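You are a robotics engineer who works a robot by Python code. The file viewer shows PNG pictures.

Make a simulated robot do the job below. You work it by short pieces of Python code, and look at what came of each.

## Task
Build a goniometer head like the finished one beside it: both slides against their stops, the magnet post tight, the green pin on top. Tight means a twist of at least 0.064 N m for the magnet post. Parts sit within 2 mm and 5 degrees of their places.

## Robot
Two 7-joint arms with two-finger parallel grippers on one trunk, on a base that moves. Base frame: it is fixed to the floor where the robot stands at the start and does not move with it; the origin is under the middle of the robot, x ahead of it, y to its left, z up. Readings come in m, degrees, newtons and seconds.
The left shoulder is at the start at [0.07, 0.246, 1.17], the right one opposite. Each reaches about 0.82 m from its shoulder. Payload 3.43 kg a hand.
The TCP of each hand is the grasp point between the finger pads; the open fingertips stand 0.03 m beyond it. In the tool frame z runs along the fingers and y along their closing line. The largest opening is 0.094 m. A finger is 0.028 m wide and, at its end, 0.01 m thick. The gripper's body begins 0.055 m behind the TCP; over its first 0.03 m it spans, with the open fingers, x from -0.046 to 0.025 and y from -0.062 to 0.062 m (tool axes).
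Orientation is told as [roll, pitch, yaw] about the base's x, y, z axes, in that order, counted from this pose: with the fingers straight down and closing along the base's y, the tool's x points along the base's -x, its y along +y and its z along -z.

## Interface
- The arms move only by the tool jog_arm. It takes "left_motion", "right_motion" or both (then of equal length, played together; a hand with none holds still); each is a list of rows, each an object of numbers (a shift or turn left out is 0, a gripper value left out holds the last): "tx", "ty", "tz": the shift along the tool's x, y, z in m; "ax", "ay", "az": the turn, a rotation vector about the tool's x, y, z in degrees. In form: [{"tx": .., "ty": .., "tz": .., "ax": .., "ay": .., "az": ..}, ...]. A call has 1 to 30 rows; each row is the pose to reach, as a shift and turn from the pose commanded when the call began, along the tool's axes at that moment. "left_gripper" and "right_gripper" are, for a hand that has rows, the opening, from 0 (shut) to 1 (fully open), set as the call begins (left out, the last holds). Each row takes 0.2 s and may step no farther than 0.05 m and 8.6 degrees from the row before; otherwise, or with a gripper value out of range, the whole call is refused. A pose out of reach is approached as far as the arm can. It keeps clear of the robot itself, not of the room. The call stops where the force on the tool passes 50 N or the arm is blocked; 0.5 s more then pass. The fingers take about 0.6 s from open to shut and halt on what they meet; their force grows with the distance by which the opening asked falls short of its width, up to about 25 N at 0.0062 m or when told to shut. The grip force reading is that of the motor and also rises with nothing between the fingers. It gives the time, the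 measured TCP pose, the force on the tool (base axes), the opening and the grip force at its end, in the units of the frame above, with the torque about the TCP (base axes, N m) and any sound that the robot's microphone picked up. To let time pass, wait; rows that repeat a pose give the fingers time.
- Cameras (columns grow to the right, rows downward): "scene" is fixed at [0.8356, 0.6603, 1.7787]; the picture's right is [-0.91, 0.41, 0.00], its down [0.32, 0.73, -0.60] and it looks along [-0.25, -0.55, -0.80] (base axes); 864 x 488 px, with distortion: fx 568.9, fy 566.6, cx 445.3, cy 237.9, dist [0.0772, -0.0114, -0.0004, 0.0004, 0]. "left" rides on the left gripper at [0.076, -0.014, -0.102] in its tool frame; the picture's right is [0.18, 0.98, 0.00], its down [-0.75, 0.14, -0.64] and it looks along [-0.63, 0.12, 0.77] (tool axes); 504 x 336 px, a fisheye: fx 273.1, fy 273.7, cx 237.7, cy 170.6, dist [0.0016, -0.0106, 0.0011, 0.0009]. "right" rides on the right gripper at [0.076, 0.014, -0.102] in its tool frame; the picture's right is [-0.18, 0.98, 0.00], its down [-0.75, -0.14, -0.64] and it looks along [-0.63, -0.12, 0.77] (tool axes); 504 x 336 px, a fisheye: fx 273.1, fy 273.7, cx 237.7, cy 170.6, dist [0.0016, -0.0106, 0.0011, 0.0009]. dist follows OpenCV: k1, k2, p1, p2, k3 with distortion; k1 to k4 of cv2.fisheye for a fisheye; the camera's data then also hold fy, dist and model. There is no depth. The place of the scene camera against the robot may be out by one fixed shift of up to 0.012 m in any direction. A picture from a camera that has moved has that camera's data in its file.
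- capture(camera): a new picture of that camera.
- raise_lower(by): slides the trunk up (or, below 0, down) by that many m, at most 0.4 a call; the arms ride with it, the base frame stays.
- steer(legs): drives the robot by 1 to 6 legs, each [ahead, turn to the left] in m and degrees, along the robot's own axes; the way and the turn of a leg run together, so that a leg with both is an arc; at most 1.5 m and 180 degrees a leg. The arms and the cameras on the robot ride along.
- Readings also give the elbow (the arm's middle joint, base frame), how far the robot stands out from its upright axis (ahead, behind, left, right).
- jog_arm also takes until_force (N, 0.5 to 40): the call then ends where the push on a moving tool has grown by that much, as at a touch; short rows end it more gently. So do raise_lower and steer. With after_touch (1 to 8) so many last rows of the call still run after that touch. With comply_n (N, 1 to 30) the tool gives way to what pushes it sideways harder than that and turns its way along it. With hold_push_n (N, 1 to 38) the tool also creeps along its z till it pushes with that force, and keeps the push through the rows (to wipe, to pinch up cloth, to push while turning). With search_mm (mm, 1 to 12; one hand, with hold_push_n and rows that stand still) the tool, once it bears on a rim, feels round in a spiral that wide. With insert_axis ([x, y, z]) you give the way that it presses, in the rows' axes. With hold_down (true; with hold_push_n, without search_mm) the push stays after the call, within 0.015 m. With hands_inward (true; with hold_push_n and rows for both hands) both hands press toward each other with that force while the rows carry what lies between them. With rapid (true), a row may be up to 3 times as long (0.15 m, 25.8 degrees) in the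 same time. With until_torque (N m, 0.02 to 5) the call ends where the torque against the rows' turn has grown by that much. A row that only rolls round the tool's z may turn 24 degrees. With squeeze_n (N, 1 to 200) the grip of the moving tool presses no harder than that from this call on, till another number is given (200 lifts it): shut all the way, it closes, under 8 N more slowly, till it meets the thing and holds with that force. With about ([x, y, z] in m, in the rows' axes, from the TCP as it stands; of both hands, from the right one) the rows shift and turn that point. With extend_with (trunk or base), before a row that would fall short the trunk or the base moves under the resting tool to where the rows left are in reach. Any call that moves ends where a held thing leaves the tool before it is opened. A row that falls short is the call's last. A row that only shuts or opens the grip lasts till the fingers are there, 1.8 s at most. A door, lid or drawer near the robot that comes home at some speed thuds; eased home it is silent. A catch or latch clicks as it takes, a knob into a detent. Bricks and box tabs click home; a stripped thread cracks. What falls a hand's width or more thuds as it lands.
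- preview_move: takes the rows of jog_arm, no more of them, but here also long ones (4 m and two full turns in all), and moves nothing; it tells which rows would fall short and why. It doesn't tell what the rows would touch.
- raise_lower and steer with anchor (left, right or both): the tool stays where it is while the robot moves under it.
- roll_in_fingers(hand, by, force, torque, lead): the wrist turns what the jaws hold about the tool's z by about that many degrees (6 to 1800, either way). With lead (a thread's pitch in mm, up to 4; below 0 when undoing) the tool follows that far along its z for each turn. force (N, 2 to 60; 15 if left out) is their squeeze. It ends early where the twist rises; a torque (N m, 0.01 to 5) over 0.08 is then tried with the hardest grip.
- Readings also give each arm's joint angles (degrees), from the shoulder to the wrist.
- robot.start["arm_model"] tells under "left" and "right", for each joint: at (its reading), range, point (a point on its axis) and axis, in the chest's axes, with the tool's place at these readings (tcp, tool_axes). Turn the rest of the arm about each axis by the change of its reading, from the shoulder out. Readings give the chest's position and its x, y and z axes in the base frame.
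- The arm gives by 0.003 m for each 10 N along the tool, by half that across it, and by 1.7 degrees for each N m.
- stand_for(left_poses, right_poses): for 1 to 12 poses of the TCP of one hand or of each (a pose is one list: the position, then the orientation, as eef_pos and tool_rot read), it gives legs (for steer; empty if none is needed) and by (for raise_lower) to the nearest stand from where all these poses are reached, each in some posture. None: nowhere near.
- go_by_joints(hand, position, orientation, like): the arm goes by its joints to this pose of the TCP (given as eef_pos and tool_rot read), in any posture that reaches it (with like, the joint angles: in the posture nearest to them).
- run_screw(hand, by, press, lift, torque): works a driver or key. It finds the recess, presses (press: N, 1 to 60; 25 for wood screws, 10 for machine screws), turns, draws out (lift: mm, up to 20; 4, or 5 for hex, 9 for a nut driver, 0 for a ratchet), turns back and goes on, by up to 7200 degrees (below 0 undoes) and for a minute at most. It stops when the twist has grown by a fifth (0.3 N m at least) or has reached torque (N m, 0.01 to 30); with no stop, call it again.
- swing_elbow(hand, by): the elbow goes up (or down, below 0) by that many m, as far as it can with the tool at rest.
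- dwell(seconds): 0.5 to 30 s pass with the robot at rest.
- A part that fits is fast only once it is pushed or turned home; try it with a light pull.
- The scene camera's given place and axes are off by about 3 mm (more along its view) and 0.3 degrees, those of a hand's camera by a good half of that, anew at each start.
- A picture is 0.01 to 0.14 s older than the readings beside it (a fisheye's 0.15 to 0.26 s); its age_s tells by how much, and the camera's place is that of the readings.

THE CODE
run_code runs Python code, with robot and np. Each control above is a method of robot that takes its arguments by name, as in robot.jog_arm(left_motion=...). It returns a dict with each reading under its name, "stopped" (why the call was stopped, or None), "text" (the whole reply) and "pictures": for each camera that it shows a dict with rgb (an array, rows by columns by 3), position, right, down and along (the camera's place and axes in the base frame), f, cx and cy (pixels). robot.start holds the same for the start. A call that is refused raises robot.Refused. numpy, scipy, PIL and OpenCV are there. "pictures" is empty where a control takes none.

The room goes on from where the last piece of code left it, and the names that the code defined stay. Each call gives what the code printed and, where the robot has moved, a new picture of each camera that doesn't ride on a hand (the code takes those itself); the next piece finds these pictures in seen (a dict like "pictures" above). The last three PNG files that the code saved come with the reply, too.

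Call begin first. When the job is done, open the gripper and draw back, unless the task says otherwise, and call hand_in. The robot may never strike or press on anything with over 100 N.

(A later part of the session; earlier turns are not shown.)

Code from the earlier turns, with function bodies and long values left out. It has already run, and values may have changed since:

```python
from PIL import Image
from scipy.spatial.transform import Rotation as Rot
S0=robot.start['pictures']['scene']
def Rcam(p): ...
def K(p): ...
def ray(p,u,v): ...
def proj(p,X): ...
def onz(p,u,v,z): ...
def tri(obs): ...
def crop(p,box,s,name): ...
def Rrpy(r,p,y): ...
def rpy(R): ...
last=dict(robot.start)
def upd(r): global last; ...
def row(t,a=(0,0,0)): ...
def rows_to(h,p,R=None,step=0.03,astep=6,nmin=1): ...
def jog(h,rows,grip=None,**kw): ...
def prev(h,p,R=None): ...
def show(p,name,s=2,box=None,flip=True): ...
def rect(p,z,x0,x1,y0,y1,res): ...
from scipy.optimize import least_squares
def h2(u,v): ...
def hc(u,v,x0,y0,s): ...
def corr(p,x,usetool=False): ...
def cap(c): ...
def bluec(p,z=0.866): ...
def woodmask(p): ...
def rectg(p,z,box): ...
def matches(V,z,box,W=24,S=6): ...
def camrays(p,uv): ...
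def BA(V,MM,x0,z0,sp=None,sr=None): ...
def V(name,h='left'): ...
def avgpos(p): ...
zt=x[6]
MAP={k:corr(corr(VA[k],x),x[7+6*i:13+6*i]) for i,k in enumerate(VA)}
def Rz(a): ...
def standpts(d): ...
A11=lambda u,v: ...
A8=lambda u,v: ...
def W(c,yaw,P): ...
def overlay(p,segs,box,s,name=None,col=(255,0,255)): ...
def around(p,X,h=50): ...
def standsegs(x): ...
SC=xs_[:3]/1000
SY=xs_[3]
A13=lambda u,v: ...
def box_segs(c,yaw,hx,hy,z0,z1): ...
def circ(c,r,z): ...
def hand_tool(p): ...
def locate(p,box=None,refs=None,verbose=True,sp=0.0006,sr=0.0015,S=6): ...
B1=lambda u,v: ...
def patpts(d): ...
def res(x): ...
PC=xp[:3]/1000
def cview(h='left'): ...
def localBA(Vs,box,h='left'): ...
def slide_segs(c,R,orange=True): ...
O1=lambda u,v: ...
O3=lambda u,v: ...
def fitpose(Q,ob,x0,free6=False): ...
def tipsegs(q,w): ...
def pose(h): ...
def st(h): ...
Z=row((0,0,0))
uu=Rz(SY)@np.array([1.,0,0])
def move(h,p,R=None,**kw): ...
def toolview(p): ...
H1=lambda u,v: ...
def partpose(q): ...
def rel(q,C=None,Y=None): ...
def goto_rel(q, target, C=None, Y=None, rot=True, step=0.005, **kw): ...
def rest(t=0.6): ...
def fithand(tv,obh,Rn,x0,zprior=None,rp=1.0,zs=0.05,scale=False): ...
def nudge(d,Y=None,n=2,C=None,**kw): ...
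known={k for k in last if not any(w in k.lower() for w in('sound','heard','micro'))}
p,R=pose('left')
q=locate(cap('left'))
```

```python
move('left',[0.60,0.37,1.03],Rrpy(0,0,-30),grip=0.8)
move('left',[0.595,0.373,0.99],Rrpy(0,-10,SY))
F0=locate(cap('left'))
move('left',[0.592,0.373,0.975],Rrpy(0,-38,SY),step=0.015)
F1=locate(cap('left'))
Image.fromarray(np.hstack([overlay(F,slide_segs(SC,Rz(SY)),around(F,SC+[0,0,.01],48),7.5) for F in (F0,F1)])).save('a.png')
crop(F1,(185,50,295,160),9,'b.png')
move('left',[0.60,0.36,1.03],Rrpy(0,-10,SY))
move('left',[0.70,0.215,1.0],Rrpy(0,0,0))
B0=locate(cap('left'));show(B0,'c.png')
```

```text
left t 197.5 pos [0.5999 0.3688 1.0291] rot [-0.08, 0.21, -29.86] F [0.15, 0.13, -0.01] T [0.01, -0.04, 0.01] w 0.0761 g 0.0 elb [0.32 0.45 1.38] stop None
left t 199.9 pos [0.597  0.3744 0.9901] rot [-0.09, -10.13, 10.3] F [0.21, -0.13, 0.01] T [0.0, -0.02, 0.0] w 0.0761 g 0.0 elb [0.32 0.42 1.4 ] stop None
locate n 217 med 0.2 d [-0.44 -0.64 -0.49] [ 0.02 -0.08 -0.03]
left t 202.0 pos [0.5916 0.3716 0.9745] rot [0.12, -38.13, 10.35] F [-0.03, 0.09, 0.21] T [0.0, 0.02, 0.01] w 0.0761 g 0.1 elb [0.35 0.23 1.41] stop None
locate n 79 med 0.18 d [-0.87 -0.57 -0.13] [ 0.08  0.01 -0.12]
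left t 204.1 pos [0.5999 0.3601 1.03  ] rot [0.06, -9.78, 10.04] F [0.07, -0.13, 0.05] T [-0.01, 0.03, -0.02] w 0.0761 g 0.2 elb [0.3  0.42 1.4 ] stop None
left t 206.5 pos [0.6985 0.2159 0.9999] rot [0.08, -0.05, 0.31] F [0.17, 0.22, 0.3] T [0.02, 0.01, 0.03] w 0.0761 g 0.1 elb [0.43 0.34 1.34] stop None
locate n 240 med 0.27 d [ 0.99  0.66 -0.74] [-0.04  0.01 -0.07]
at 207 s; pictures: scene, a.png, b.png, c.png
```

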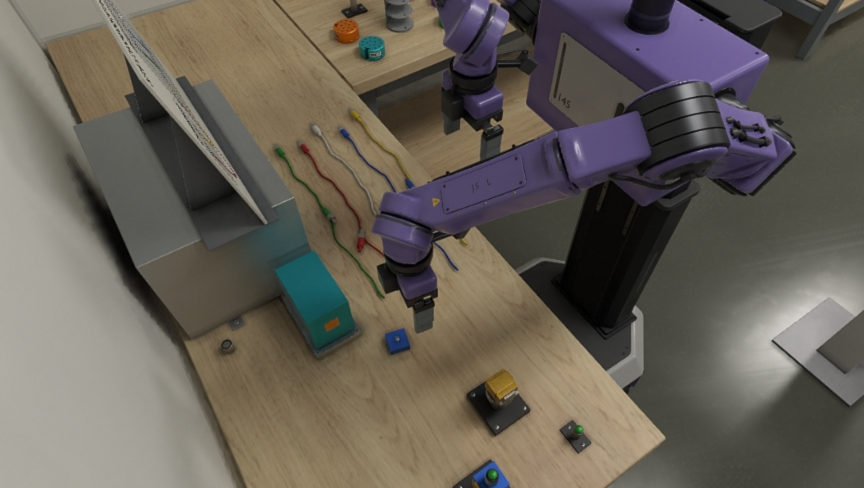

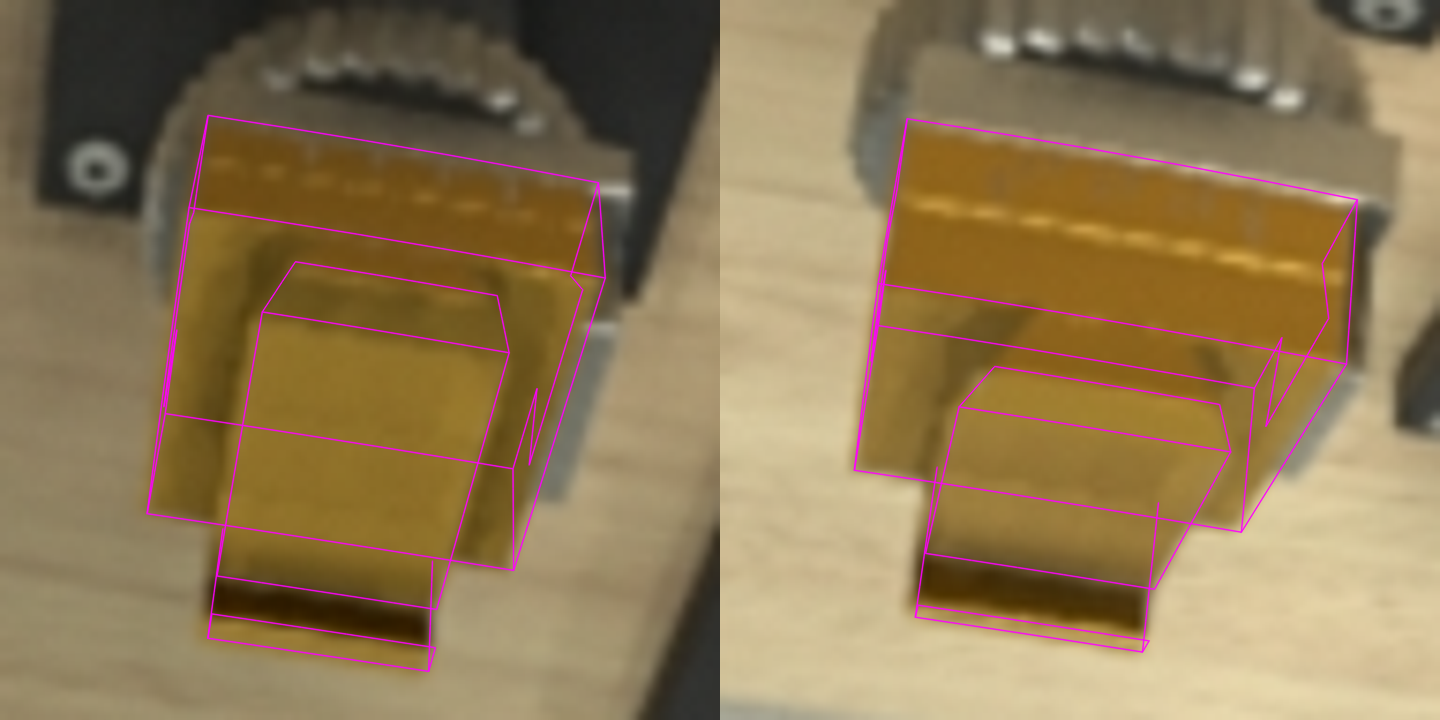

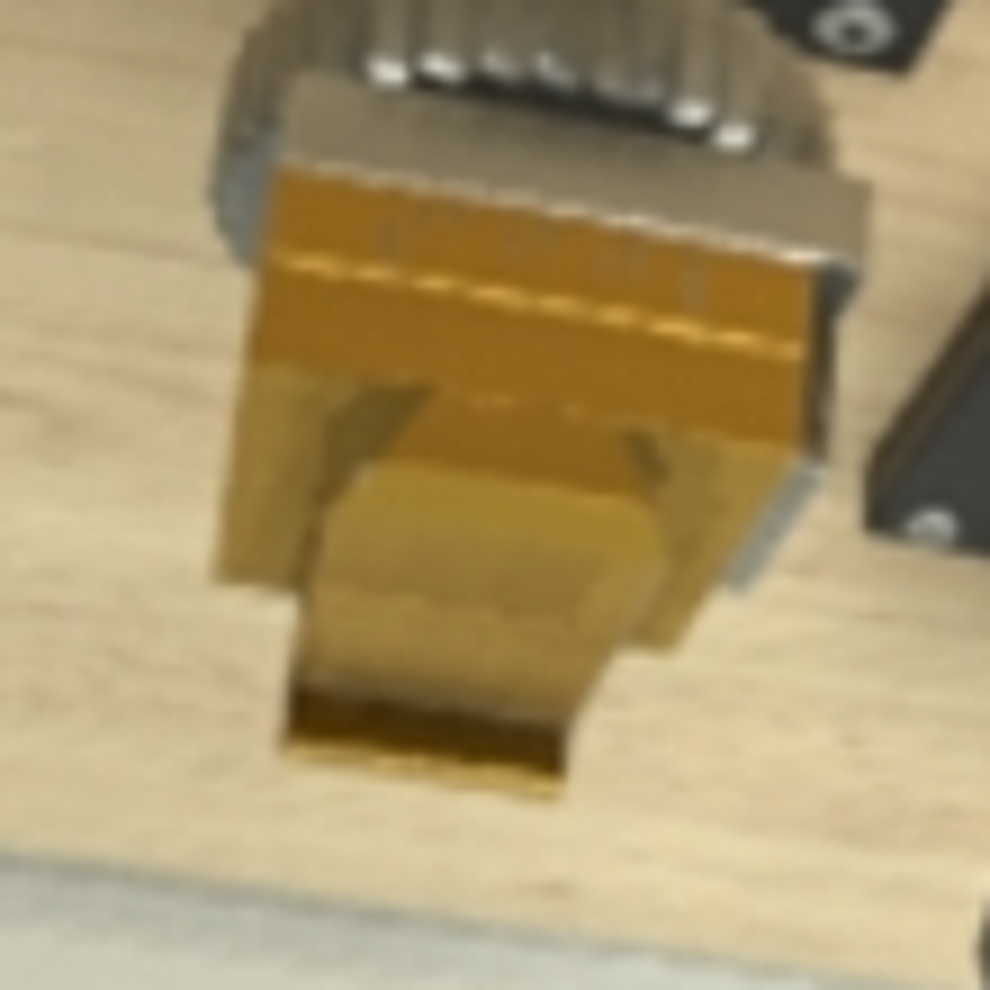

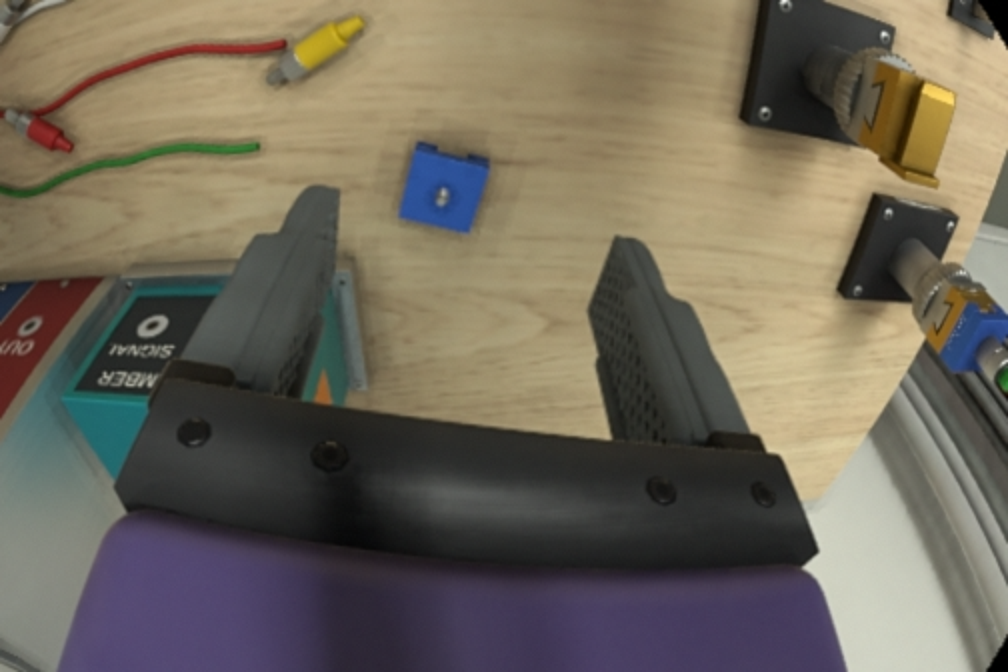

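```python
BC=np.array([0.726,0.205,0.857])
move('left',[0.70,0.215,0.975],Rrpy(0,-10,75))
B1v=locate(cap('left'))
move('left',[0.70,0.215,1.0],Rrpy(0,0,0))
move('left',[0.712,0.225,0.96],Rrpy(0,-5,-85))
B2v=locate(cap('left'))
move('left',[0.712,0.235,0.925],Rrpy(0,-25,-85),step=0.01)
B3v=locate(cap('left'))
Vs=[B1v,B2v,B3v,B0,MAP['a2'],MAP['a0']]
ims=[overlay(F,[],around(F,BC,35),7) for F in Vs]
Image.fromarray(np.vstack([np.hstack(ims[:3]),np.hstack(ims[3:])])).save('a.png');print([around(F,BC,35) for F in Vs])
```

```text
left t 210.2 pos [0.7027 0.2146 0.9747] rot [0.03, -9.93, 74.8] F [-0.04, 0.21, 0.03] T [-0.02, 0.0, -0.03] w 0.0761 g 0.0 elb [0.42 0.24 1.35] stop None
locate n 278 med 0.22 d [-0.54  0.01 -0.11] [ 0.08 -0.07  0.03]
left t 214.0 pos [0.6973 0.2136 1.001 ] rot [-0.03, -0.03, -0.12] F [0.09, -0.06, 0.06] T [-0.02, -0.01, 0.01] w 0.0761 g 0.1 elb [0.43 0.35 1.34] stop None
left t 218.1 pos [0.7135 0.226  0.9598] rot [-0.28, -5.01, -84.86] F [0.13, 0.28, -0.21] T [-0.06, 0.02, -0.01] w 0.0761 g 0.0 elb [0.45 0.41 1.27] stop None
locate n 100 med 0.17 d [-0.82  0.27  0.14] [0.1  0.01 0.02]
left t 220.0 pos [0.7114 0.2347 0.9258] rot [0.31, -25.14, -85.09] F [0.16, 0.07, 0.07] T [0.0, -0.02, 0.0] w 0.0761 g 0.1 elb [0.43 0.47 1.21] stop None
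locate n 80 med 0.2 d [-0.22  0.95  0.19] [0.02 0.01 0.01]
[(174, 7, 244, 77), (211, 61, 281, 131), (216, 60, 286, 130), (183, 53, 253, 123), (208, 136, 278, 206), (164, 101, 234, 171)]
at 220 s; pictures: scene, a.png
```

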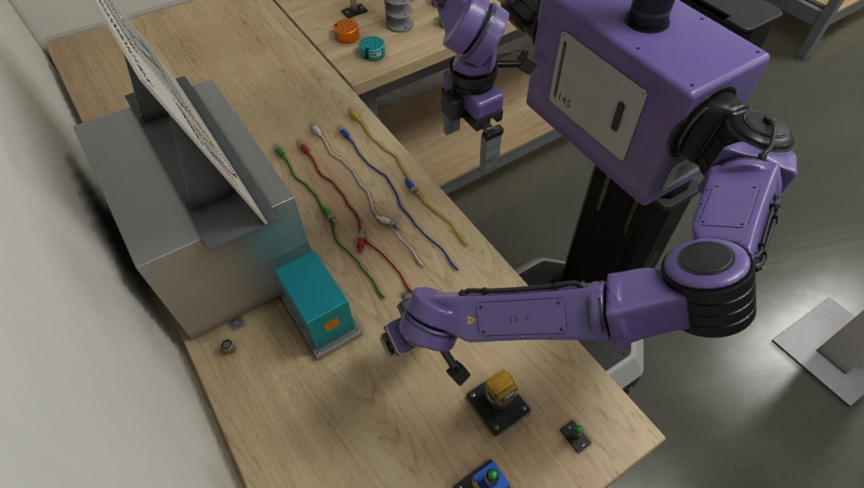

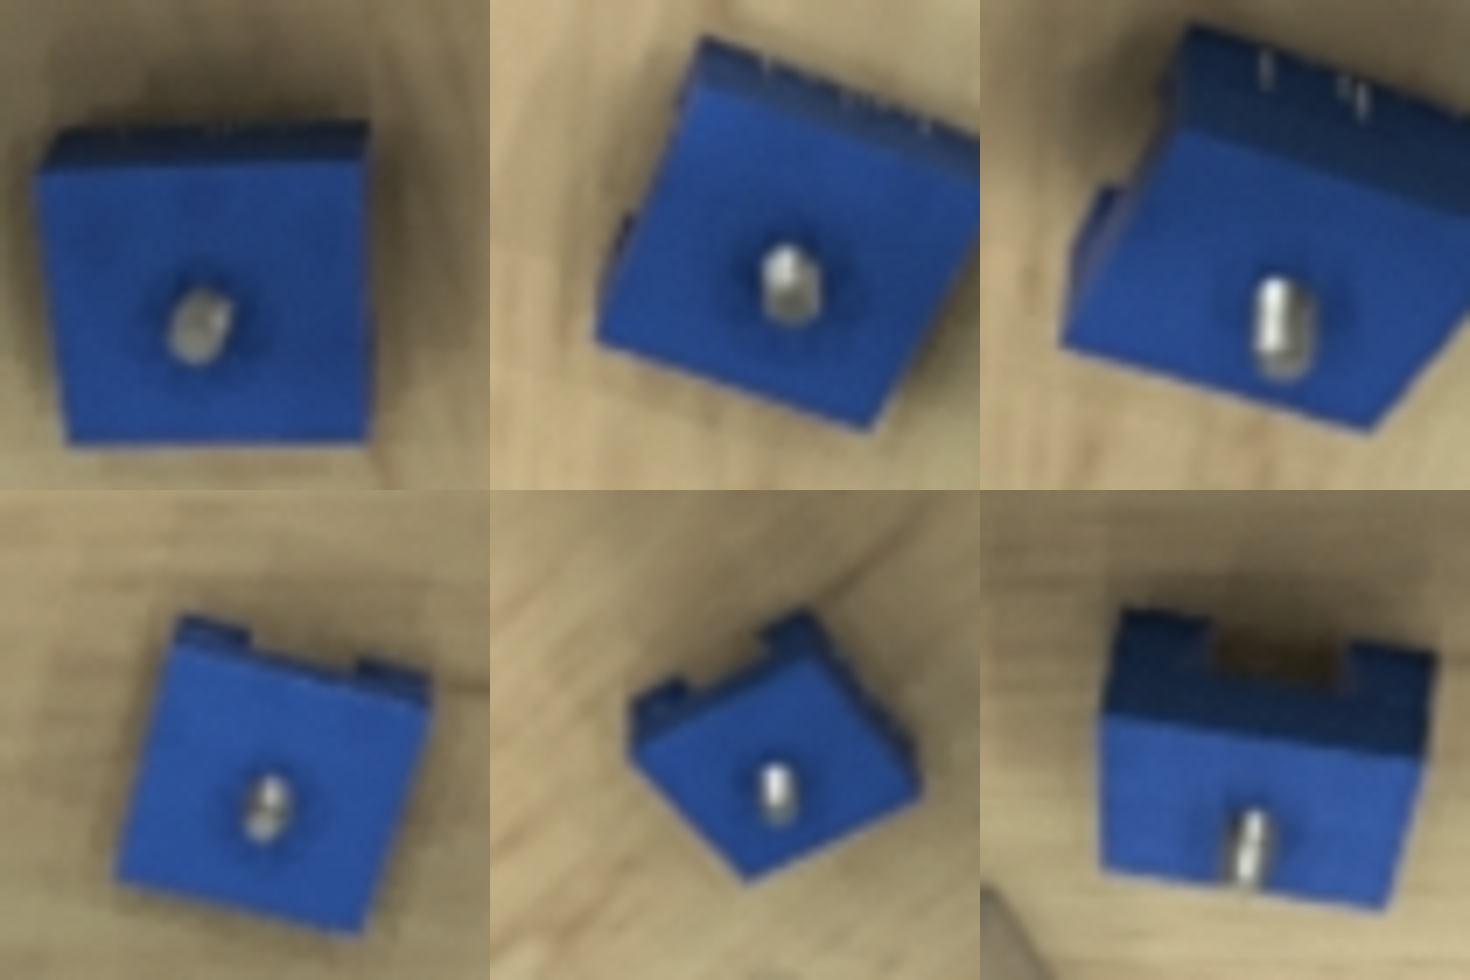

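```python
BQ=dict(b1=B1v,b2=B2v,b3=B3v,b0=B0,a0=MAP['a0'])
org=dict(b1=(174,7,0,0),b2=(211,61,490,0),b3=(216,60,980,0),b0=(183,53,0,490),a0=(164,101,980,490))
pk=dict(b1=[((1,-1,1),(38,175)),((-1,-1,1),(364,158)),((1,1,1),(67,446)),((-1,1,1),(369,442)),((1,-1,0),(62,130)),((-1,-1,0),(370,120))],
b2=[((-1,1,0),(703,34)),((-1,1,1),(693,82)),((-1,-1,1),(594,340)),((1,-1,1),(872,432))],
b3=[((-1,1,0),(1190,22)),((-1,1,1),(1178,130)),((-1,-1,1),(1059,346)),((1,-1,1),(1373,434))],
b0=[((-1,-1,0),(183,612)),((-1,1,0),(431,677)),((-1,1,1),(434,708)),((1,-1,1),(114,881)),((1,1,1),(361,937))],
a0=[((-1,-1,0),(1122,607)),((-1,1,0),(1437,653)),((-1,-1,1),(1100,713)),((-1,1,1),(1424,760)),((1,-1,1),(1101,868)),((1,1,1),(1387,911))])
f=lambda k,u,v:hc(u-org[k][2],v-org[k][3],org[k][0],org[k][1],7)
def res(x): return np.concatenate([proj(BQ[k],W(x[:3]/1000,x[3],np.array(P)*x[4:7]))[0]-f(k,*uv) for k in pk for P,uv in pk[k]])
s=least_squares(res,[726,205,849.5,-3,18,18,15.]);print(s.x.round(2),np.sqrt(np.mean(s.fun**2)));xb=s.x;BC=xb[:3]/1000
X,e=tri([(BQ[k],*f(k,*uv)) for k,uv in dict(b1=(196,337),b2=(793,302),b3=(1283,358),b0=(262,824)).items()]);print('stud top',(Rz(xb[3]).T@(X-BC)*1000).round(2),e)
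h_=17.7
ims=[overlay(F,slide_segs(BC,Rz(xb[3]),False),around(F,BC+[0,0,.008],38),6.5) for F in Vs]
Image.fromarray(np.vstack([np.hstack(ims[:3]),np.hstack(ims[3:])])).save('a.png')
print('teal',tri([(B0,*h2(366,389)),(MAP['a0'],*h2(371,386))]),onz(B0,*h2(352,258),zt))
```

```text
[730.79 208.46 849.98  -4.69  17.87  17.71  14.11] 0.3110797566483079
stud top [ 0.25 -0.18 22.  ] [array([-0.4,  0. ]), array([-0. ,  0.3]), array([0.1, 0. ]), array([ 0.3, -0.4])]
teal (array([0.88464976, 0.17909321, 0.8486527 ]), [array([-0.7, -0.3]), array([0.7, 0.2])]) [0.78428979 0.16587524 0.84947861]
at 220 s; pictures: a.png
```

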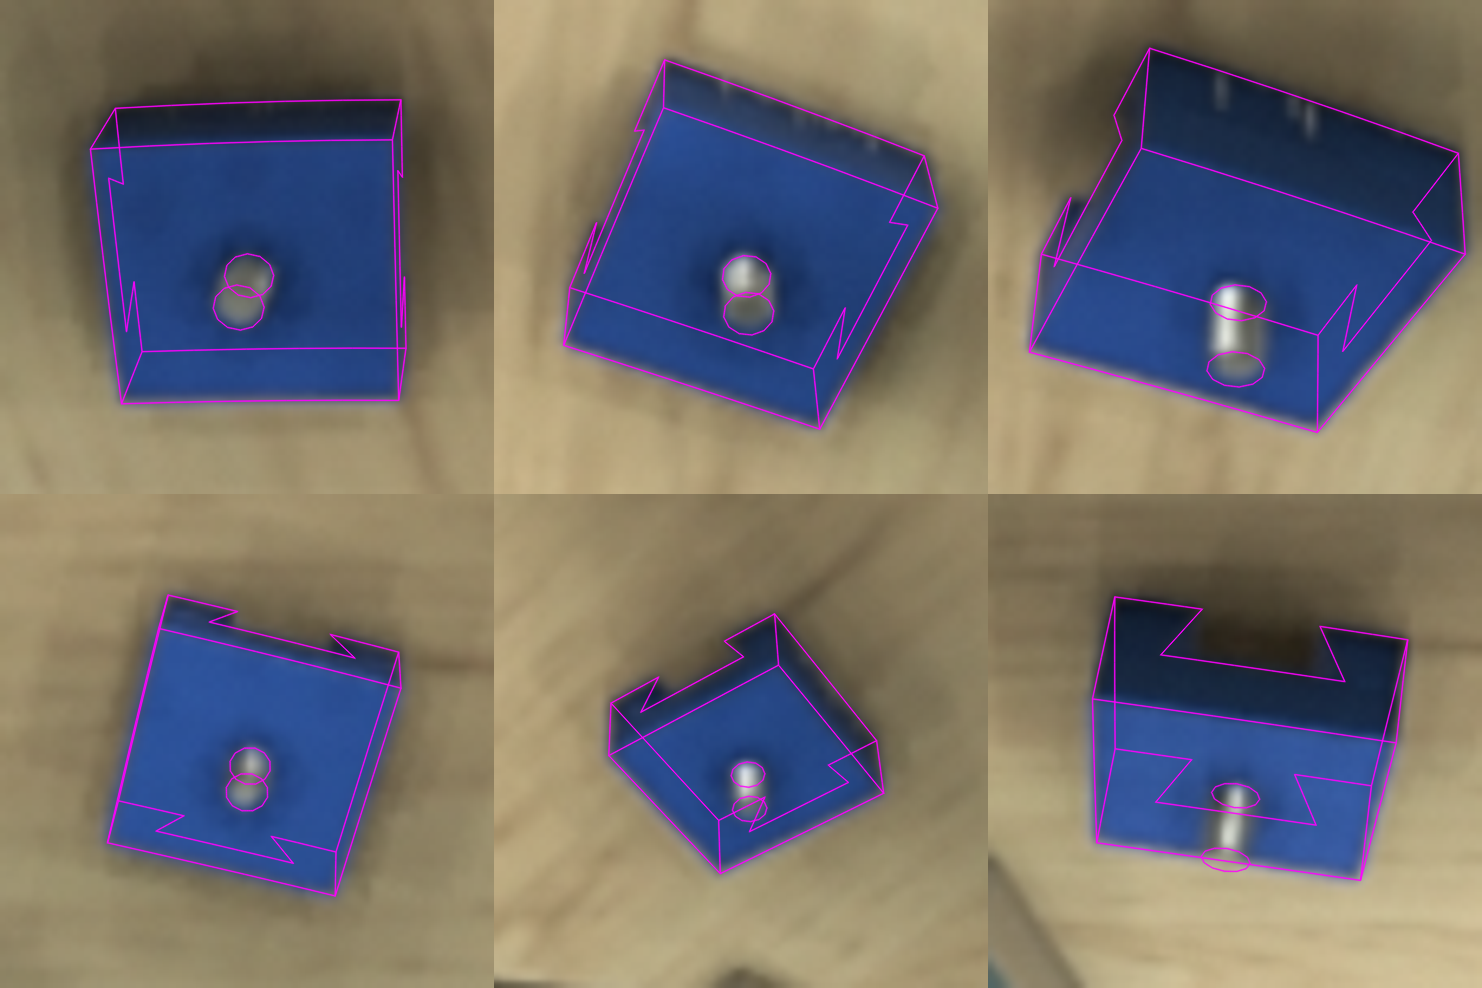

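```python
# scene camera offset from known points
kp=[(SC*[1,1,0]+[0,0,0.8655]+Rz(SY)@np.array([a_,b_,0]),uv) for (a_,b_),uv in [((0.028,0.0315),(497,427.2)),((-0.028,0.0315),(524.6,408)),((0.028,-0.0315),(473,394.5))]]+[(PC+[0,0,0.057],(492.5,475)),(np.array([0.6548,-0.1427,0.869]),(371.5,189))]
def res(x):
    q=dict(S0);q['position']=S0['position']+x; return np.r_[np.concatenate([proj(q,X)[0]-uv for X,uv in kp]),x/0.008]
s=least_squares(res,np.zeros(3));print(s.x.round(4),s.fun.round(1)); SOFF=s.x
def scn(p=None):
    q=dict(p or cap('scene'));q['position']=q['position']+SOFF;return q
S0c=scn(S0)
X,e=tri([(S0c,314,251),(B0,*h2(65,400))]);print(X.round(3),e)
for uv in [(275.3,270),(314,251),(348,301),(307,323)]: print(onz(S0c,*uv,X[2]).round(3))
Rb=Rrpy(0,0,xb[3])
move('left',[0.72,0.22,0.99],Rrpy(0,0,-50))
move('left',[BC[0],BC[1],0.96],Rb,grip=0.56)
q=locate(cap('left'));overlay(q,slide_segs(BC,Rz(xb[3]),False),(0,0,504,336),2.5,'a.png');
```

```text
[ 0.0055  0.0031 -0.0083] [-0.2 -0.3 -0.3 -0.6  0.3  0.4  0.4  0.1 -0.4  0.7  0.7  0.4 -1. ]
[0.813 0.037 0.96 ] [array([0.1, 0.9]), array([-1.3,  0.2])]
[0.884 0.047 0.96 ]
[0.813 0.035 0.96 ]
[0.791 0.156 0.96 ]
[0.863 0.169 0.96 ]
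left t 222.8 pos [0.7198 0.2202 0.9894] rot [0.06, 0.16, -50.18] F [-0.07, -0.06, 0.13] T [-0.03, -0.03, -0.02] w 0.0761 g 0.1 elb [0.45 0.37 1.3 ] stop None
left t 225.5 pos [0.7326 0.2085 0.9597] rot [0.19, 0.06, -4.58] F [0.13, 0.14, 0.45] T [0.01, 0.0, -0.06] w 0.053 g 0.1 elb [0.46 0.33 1.29] stop None
locate n 225 med 0.24 d [-1.38  0.57 -0.79] [-0.01 -0.23 -0.15]
at 225 s; pictures: scene, a.png
```

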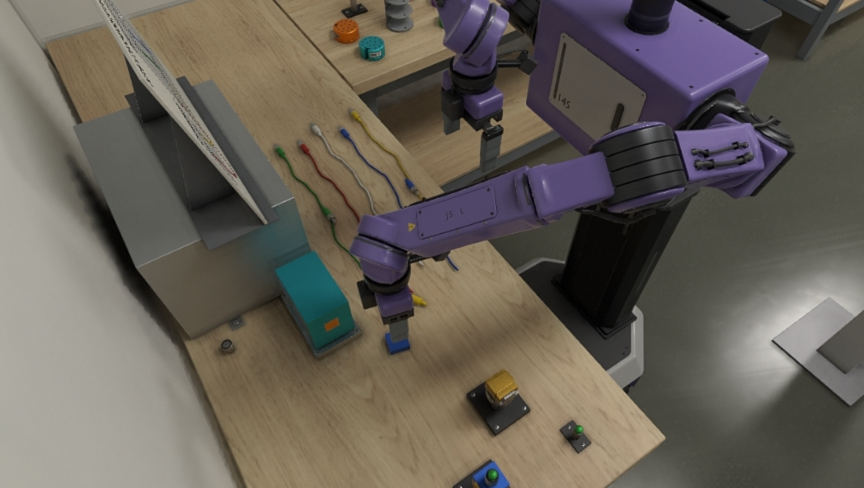

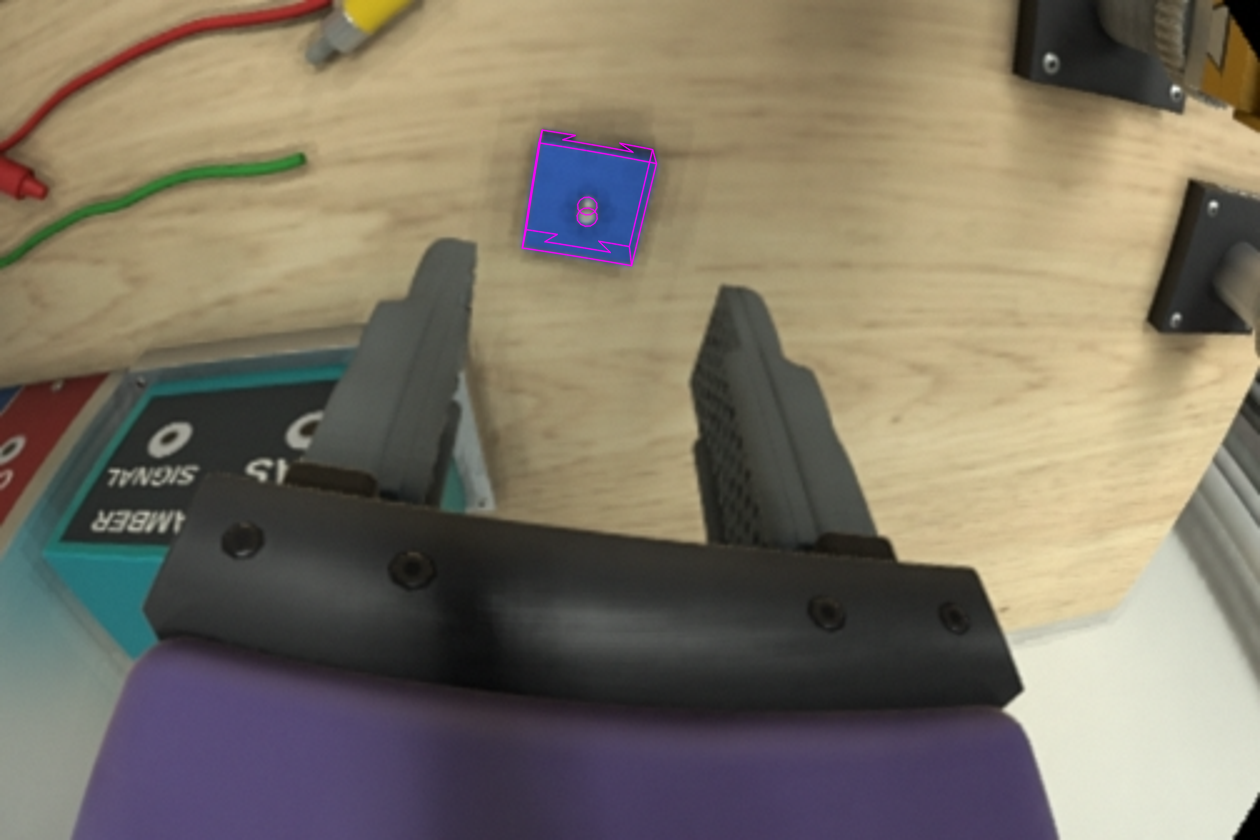

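```python
def goto_tool(q,pt,Rt=None,step=0.005,**kw):
    tp,tR=hand_tool(q); Rt=tR if Rt is None else Rt
    t=tR.T@(np.array(pt)-tp); a=np.degrees(Rot.from_matrix(tR.T@Rt).as_rotvec()); n=max(1,int(np.ceil(np.linalg.norm(t)/step)),int(np.ceil(np.linalg.norm(a)/5)))
    r=jog('left',[row(t*(i+1)/n,a*(i+1)/n) for i in range(n)],**kw); s_=r['stopped']; d=rest(0.8)
    q=locate(cap('left'),sp=0.0012,sr=0.003,verbose=False); tp,tR=hand_tool(q)
    print('stop',s_ and s_[:50],'F',np.round(d['left_wrist_force'],1),'w',d['left_width'],'pos',tp.round(4),'rot',rpy(tR).round(2),'err',((tp-pt)*1000).round(1)); return q
q=goto_tool(q,[BC[0],BC[1],0.91],Rb,until_force=5)
a=overlay(q,slide_segs(BC,Rz(xb[3]),False),(170,60,310,200),5.4)
q=goto_tool(q,[BC[0],BC[1],0.883],Rb,step=0.004,until_force=5)
b=overlay(q,slide_segs(BC,Rz(xb[3]),False),(170,60,310,200),5.4)
Image.fromarray(np.hstack([a,b])).save('a.png')
```

```text
stop None F [0. 0. 0.] w 0.053 pos [0.7307 0.2081 0.9109] rot [-0.38  0.04 -4.77] err [-0.1 -0.3  0.9]
stop None F [-0.1  0.1 -0.3] w 0.053 pos [0.7302 0.2084 0.8831] rot [ 0.09  0.05 -4.74] err [-0.6 -0.   0.1]
at 231 s; pictures: scene, a.png
```

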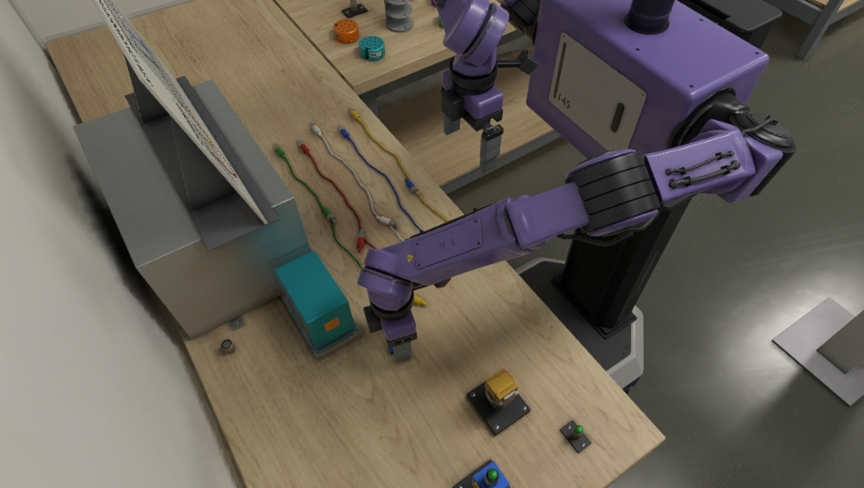

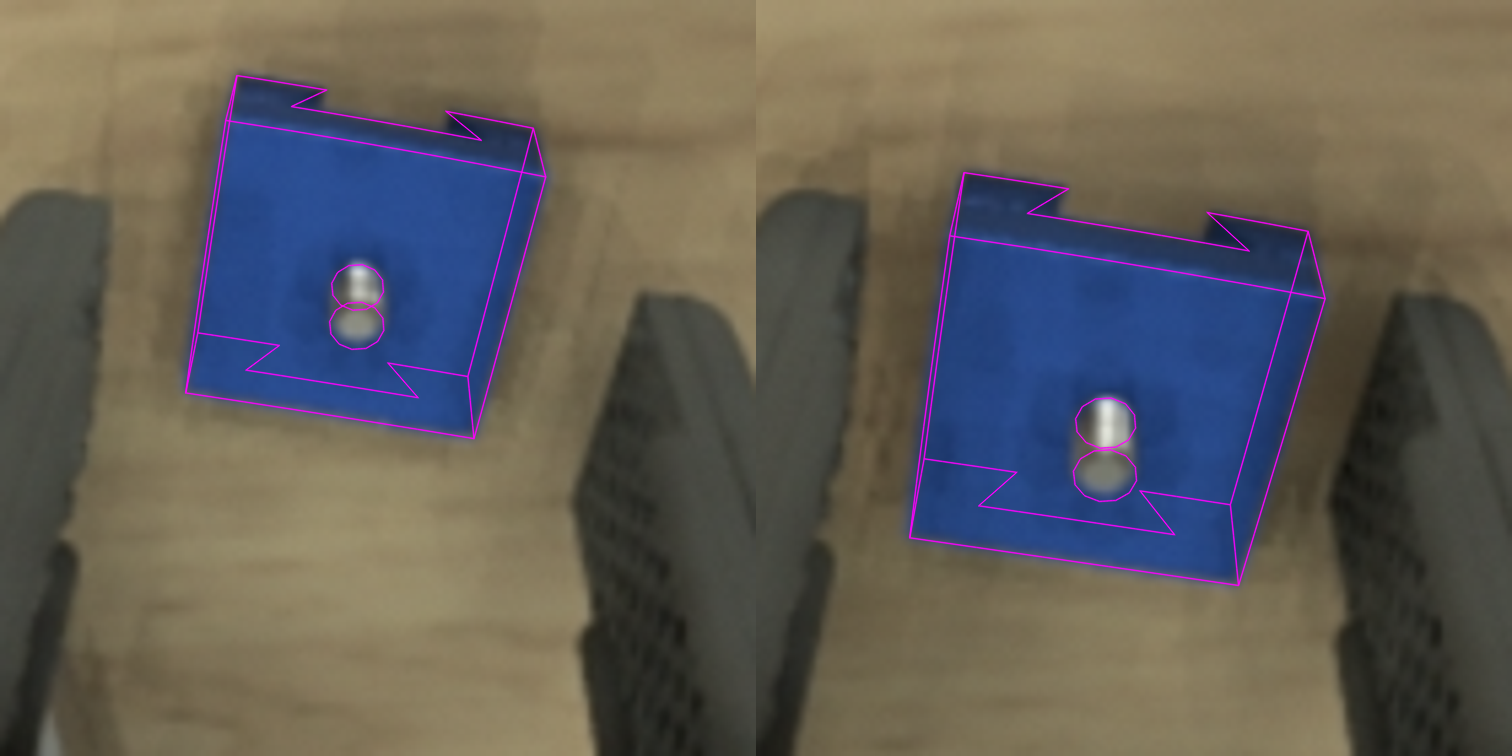

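```python
jog('left',[Z]*7,grip=0.0,squeeze_n=7);rest();st('left')
jog('left',[Z]*4,grip=0.0,squeeze_n=200);rest();st('left')
q=locate(cap('left'),sp=0.0012,sr=0.003);tp,tR=hand_tool(q)
Bb=np.array([BC[0],BC[1],zt]); hp=tR.T@(Bb-tp);hR=tR.T@Rz(xb[3]);print(hp*1000,tp)
a=overlay(q,slide_segs(Bb,Rz(xb[3]),False),(170,60,310,200),5.4)
p,R=pose('left');move('left',p+[-0.005,0.005,0.04],R,step=0.006)
q=cview();tv=toolview(q)
b=overlay(tv,slide_segs(hp,hR,False),(170,60,310,200),5.4)
Image.fromarray(np.hstack([a,b])).save('a.png');crop(q,(185,80,295,180),9,'b.png')
```

```text
left t 234.7 pos [0.7302 0.2071 0.8831] rot [0.04, 0.18, -4.61] F [-0.27, 0.16, 0.35] T [-0.02, 0.02, -0.03] w 0.036 g 7.5 elb [0.47 0.33 1.25] stop None
left t 236.2 pos [0.7302 0.2071 0.8831] rot [0.02, 0.19, -4.62] F [-0.02, -0.12, 0.35] T [0.01, 0.02, 0.0] w 0.0351 g 24.0 elb [0.47 0.33 1.25] stop None
locate n 146 med 0.19 d [ 0.35  1.7  -0.42] [-0.04 -0.1  -0.12]
[-0.09844832 -0.10870346 33.37309315] [0.73075115 0.20858077 0.88285177]
left t 238.7 pos [0.7257 0.212  0.9231] rot [0.1, 0.16, -4.71] F [-0.18, -0.22, -0.38] T [0.01, 0.01, 0.02] w 0.0351 g 23.3 elb [0.46 0.33 1.28] stop None
at 239 s; pictures: scene, a.png, b.png
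```

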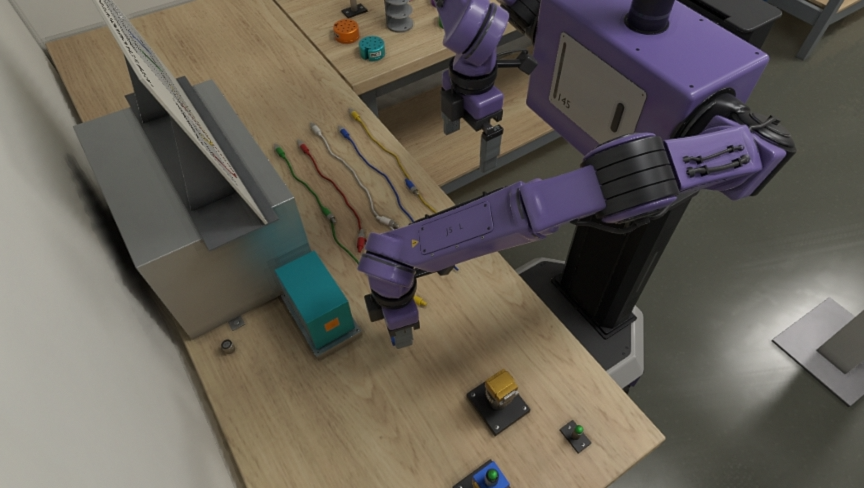

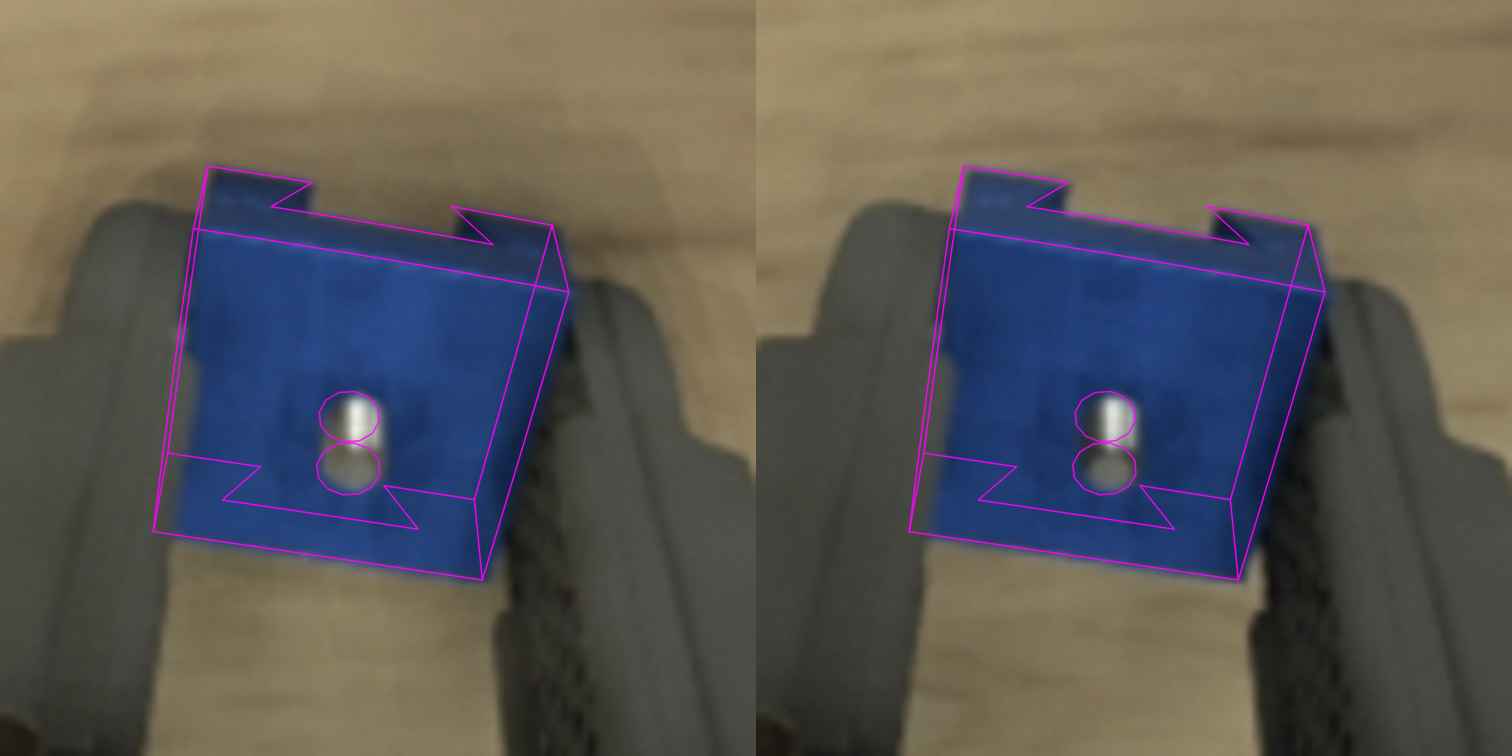

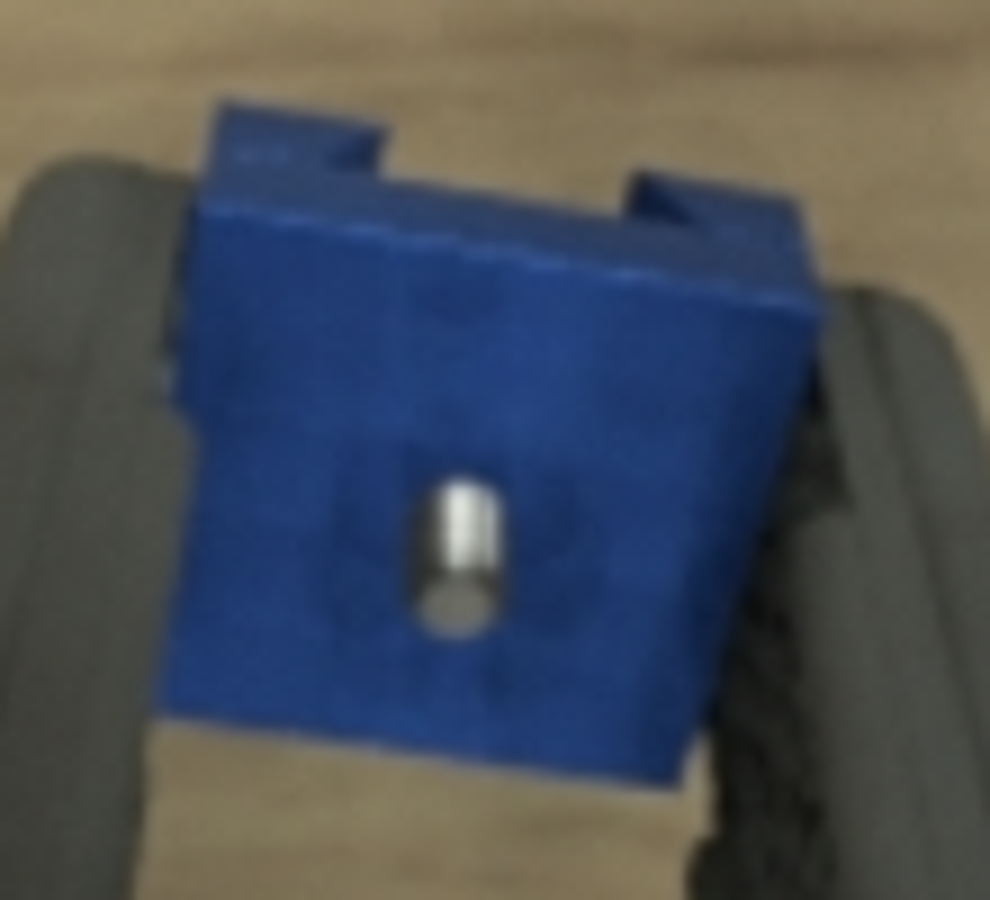

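```python
hp=hp+[0,0.0004,0]; hR=hR@Rz(180)
move('left',[0.69,0.25,1.03],Rrpy(0,0,-20))
move('left',[0.63,0.31,1.03],Rrpy(0,0,-95))
C2=SC+Rz(SY)@np.array([0.0003,-0.0003,0.0148])
T1=C2-uu*0.015
move('left',[T1[0],T1[1],1.02],Rrpy(0,0,SY-180));print(last['left_joint angles'])
q=locate(cap('left'));print(rel(q,C2))
q=goto_rel(q,[-13,0,14],C2,until_force=5)
overlay(q,slide_segs(C2-[0,0,0.0148],Rz(SY))+slide_segs(*partpose(q),False),(170,20,310,180),5,'a.png');
```

```text
left t 240.7 pos [0.6893 0.2509 1.0291] rot [0.16, -0.05, -19.58] F [0.37, 0.24, -0.5] T [-0.02, -0.05, -0.02] w 0.0351 g 23.6 elb [0.41 0.38 1.35] stop None
left t 244.4 pos [0.6295 0.3107 1.0309] rot [-0.08, -0.18, -95.1] F [-0.05, -0.02, -0.14] T [0.01, -0.01, 0.0] w 0.0351 g 24.2 elb [0.36 0.48 1.31] stop None
left t 248.0 pos [0.6056 0.3754 1.0191] rot [-0.16, -0.06, -169.57] F [-0.23, 0.05, -0.65] T [-0.02, -0.02, -0.03] w 0.0351 g 23.7 elb [0.32 0.54 1.25] stop None
[122.1, 57.5, 58.3, 107.1, -45.0, -98.4, -105.1]
locate n 260 med 0.21 d [-0.03 -1.48  0.84] [ 0.17  0.08 -0.13]
(array([-14.6210637 ,  -0.92596823,  52.81032704]), array([0.32391256, 0.19345742, 0.0501553 ]))
stop None F [ 0.  -0.1 -0.4] T [ 0.    0.   -0.02] w 0.0351
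locate n 273 med 0.24 d [-0.18 -1.09  0.1 ] [ 0.25  0.07 -0.12]
rel [-12.58   0.38  14.46] [ 0.07 -0.19 -0.43]
at 251 s; pictures: scene, a.png
```

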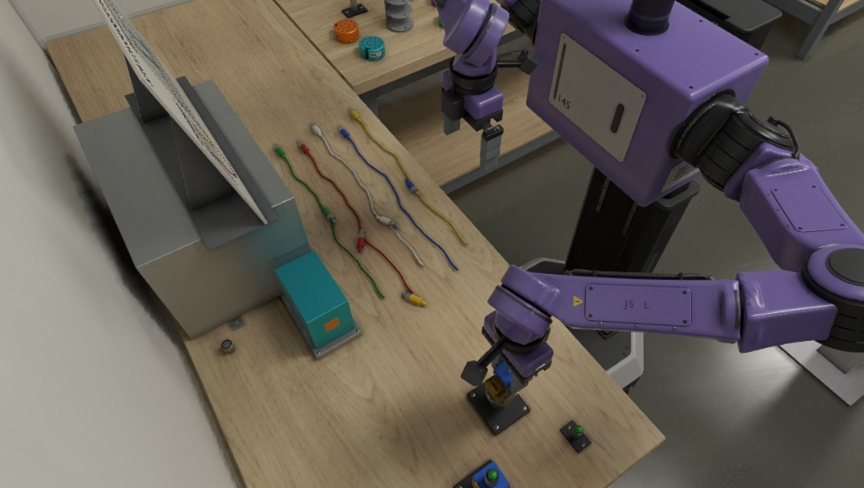

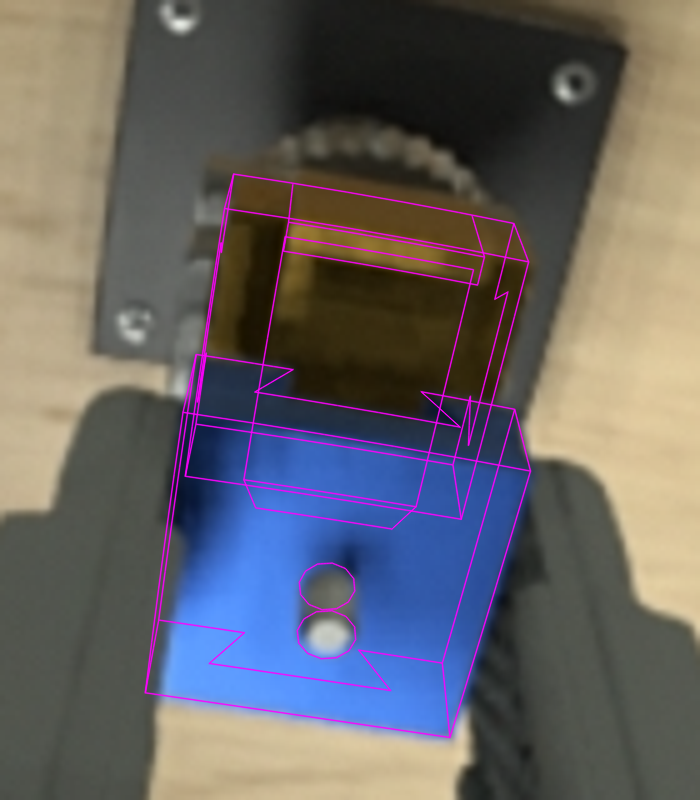

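```python
q=nudge([0,0,-10],C=C2,n=12,until_force=4)
q=nudge([0,0,-1],C=C2)
wt=rel(q,C2)[0][2];print('touch',wt)
q=nudge([0,0,8],C=C2)
q=goto_rel(q,[-44,0,13],C2,step=0.004)
q=goto_rel(q,[-42,0,wt-7.05+0.7],C2,step=0.003,until_force=5)
overlay(q,slide_segs(C2-[0,0,0.0148],Rz(SY))+slide_segs(*partpose(q),False),(170,0,320,180),5.5,'a.png');
```

```text
stop stopped in row 10 (left hand): the force on the tool changed F [-0.1 -0.2  0.6] T [-0.   -0.02 -0.02] w 0.0351 ** stopped in row 10 (left hand) the force on the tool changed by as much as was asked; the commanded pose now lies on the row's line, as far along as the tool got rel [-12.05   0.57   7.86] [ 0.09 -0.2  -0.43]
stop None F [-0.3  0.   0.2] T [0.03 0.01 0.  ] w 0.0351 rel [-12.02   0.57   7.92] [ 0.1  -0.23 -0.44]
touch 7.917286233639853
stop None F [ 0.1  0.2 -0.4] T [-0.   -0.02 -0.02] w 0.0351 rel [-12.57  -0.1   15.18] [ 0.07 -0.18 -0.43]
stop None F [-0.1 -0.2 -0.4] T [0.   0.02 0.01] w 0.0351
locate n 231 med 0.23 d [-0.14 -1.41 -0.95] [ 0.17  0.05 -0.04]
rel [-43.86   1.26  12.81] [-0.39  0.09  0.12]
stop None F [ 0.4  0.1 -0.4] T [-0.02  0.02  0.03] w 0.0351
locate n 222 med 0.23 d [-0.36 -0.49 -0.32] [ 0.21  0.02 -0.15]
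rel [-41.42  -0.94   0.61] [ 0.05 -0.14  0.11]
at 263 s; pictures: scene, a.png
```

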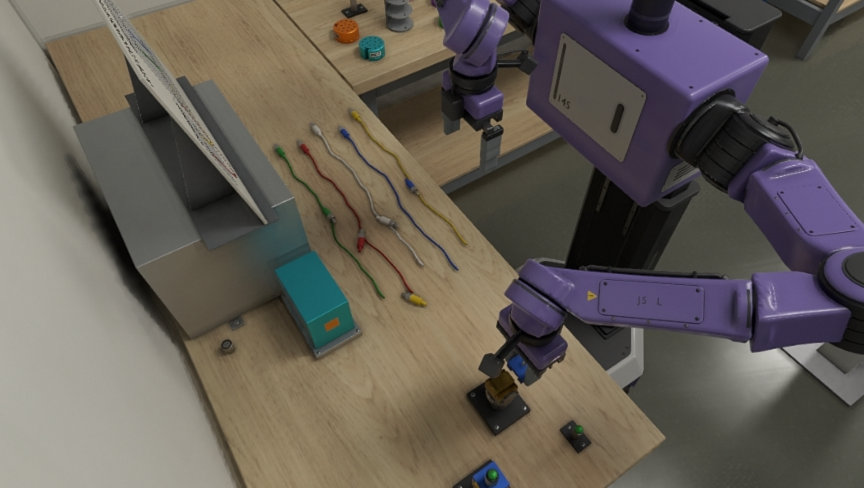

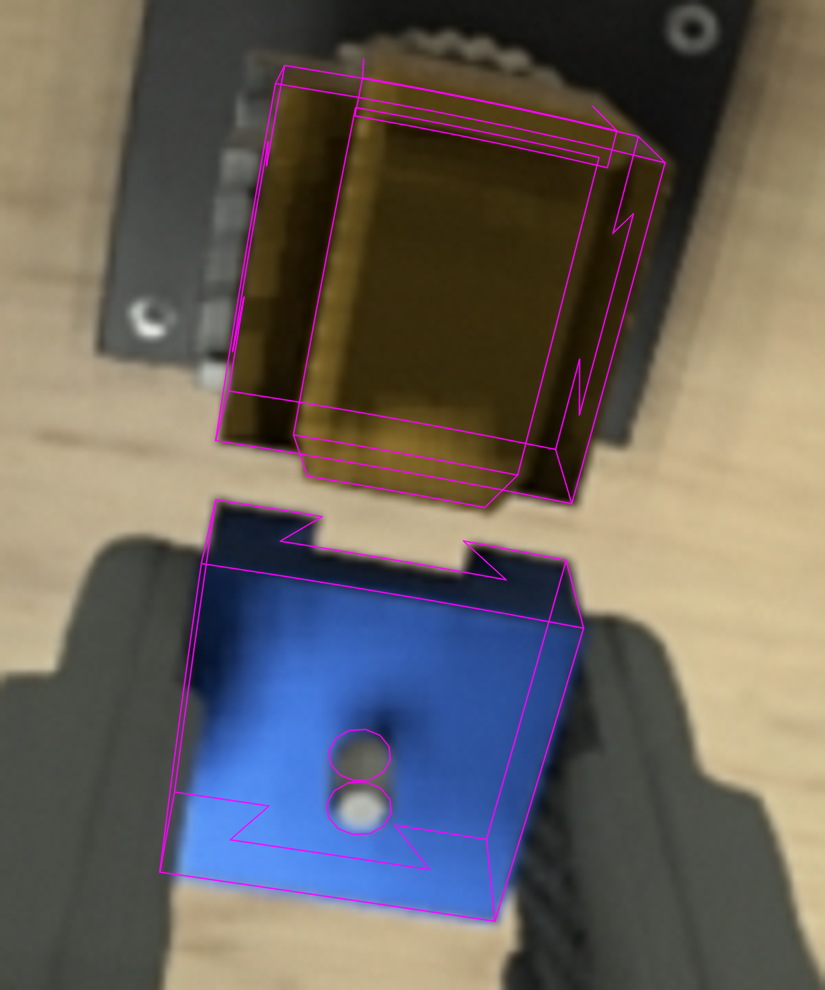

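```python
C2=C2+[0,0,0.00087]
q=goto_rel(q,[-38.5,0,0.5],C2,rot=False,step=0.001)
r_=rel(q,C2)[0]
q=nudge([5,float(np.clip(-r_[1],-0.6,0.6)),float(np.clip(0.5-r_[2],-0.5,0.5))],C=C2,n=6,until_force=5)
overlay(q,[],(170,0,320,180),5,'a.png');
```

```text
stop None F [ 0.   0.2 -0.1] T [ 0.01 -0.   -0.03] w 0.0351
locate n 228 med 0.22 d [-0.95 -1.18  0.19] [ 0.15  0.05 -0.07]
rel [-39.59  -0.3    1.37] [ 0.05 -0.16  0.11]
stop None F [ 0.  -0.1 -0.5] T [-0.    0.03 -0.03] w 0.0351 rel [-33.69  -0.17   0.74] [ 0.06 -0.13  0.1 ]
at 267 s; pictures: scene, a.png
```

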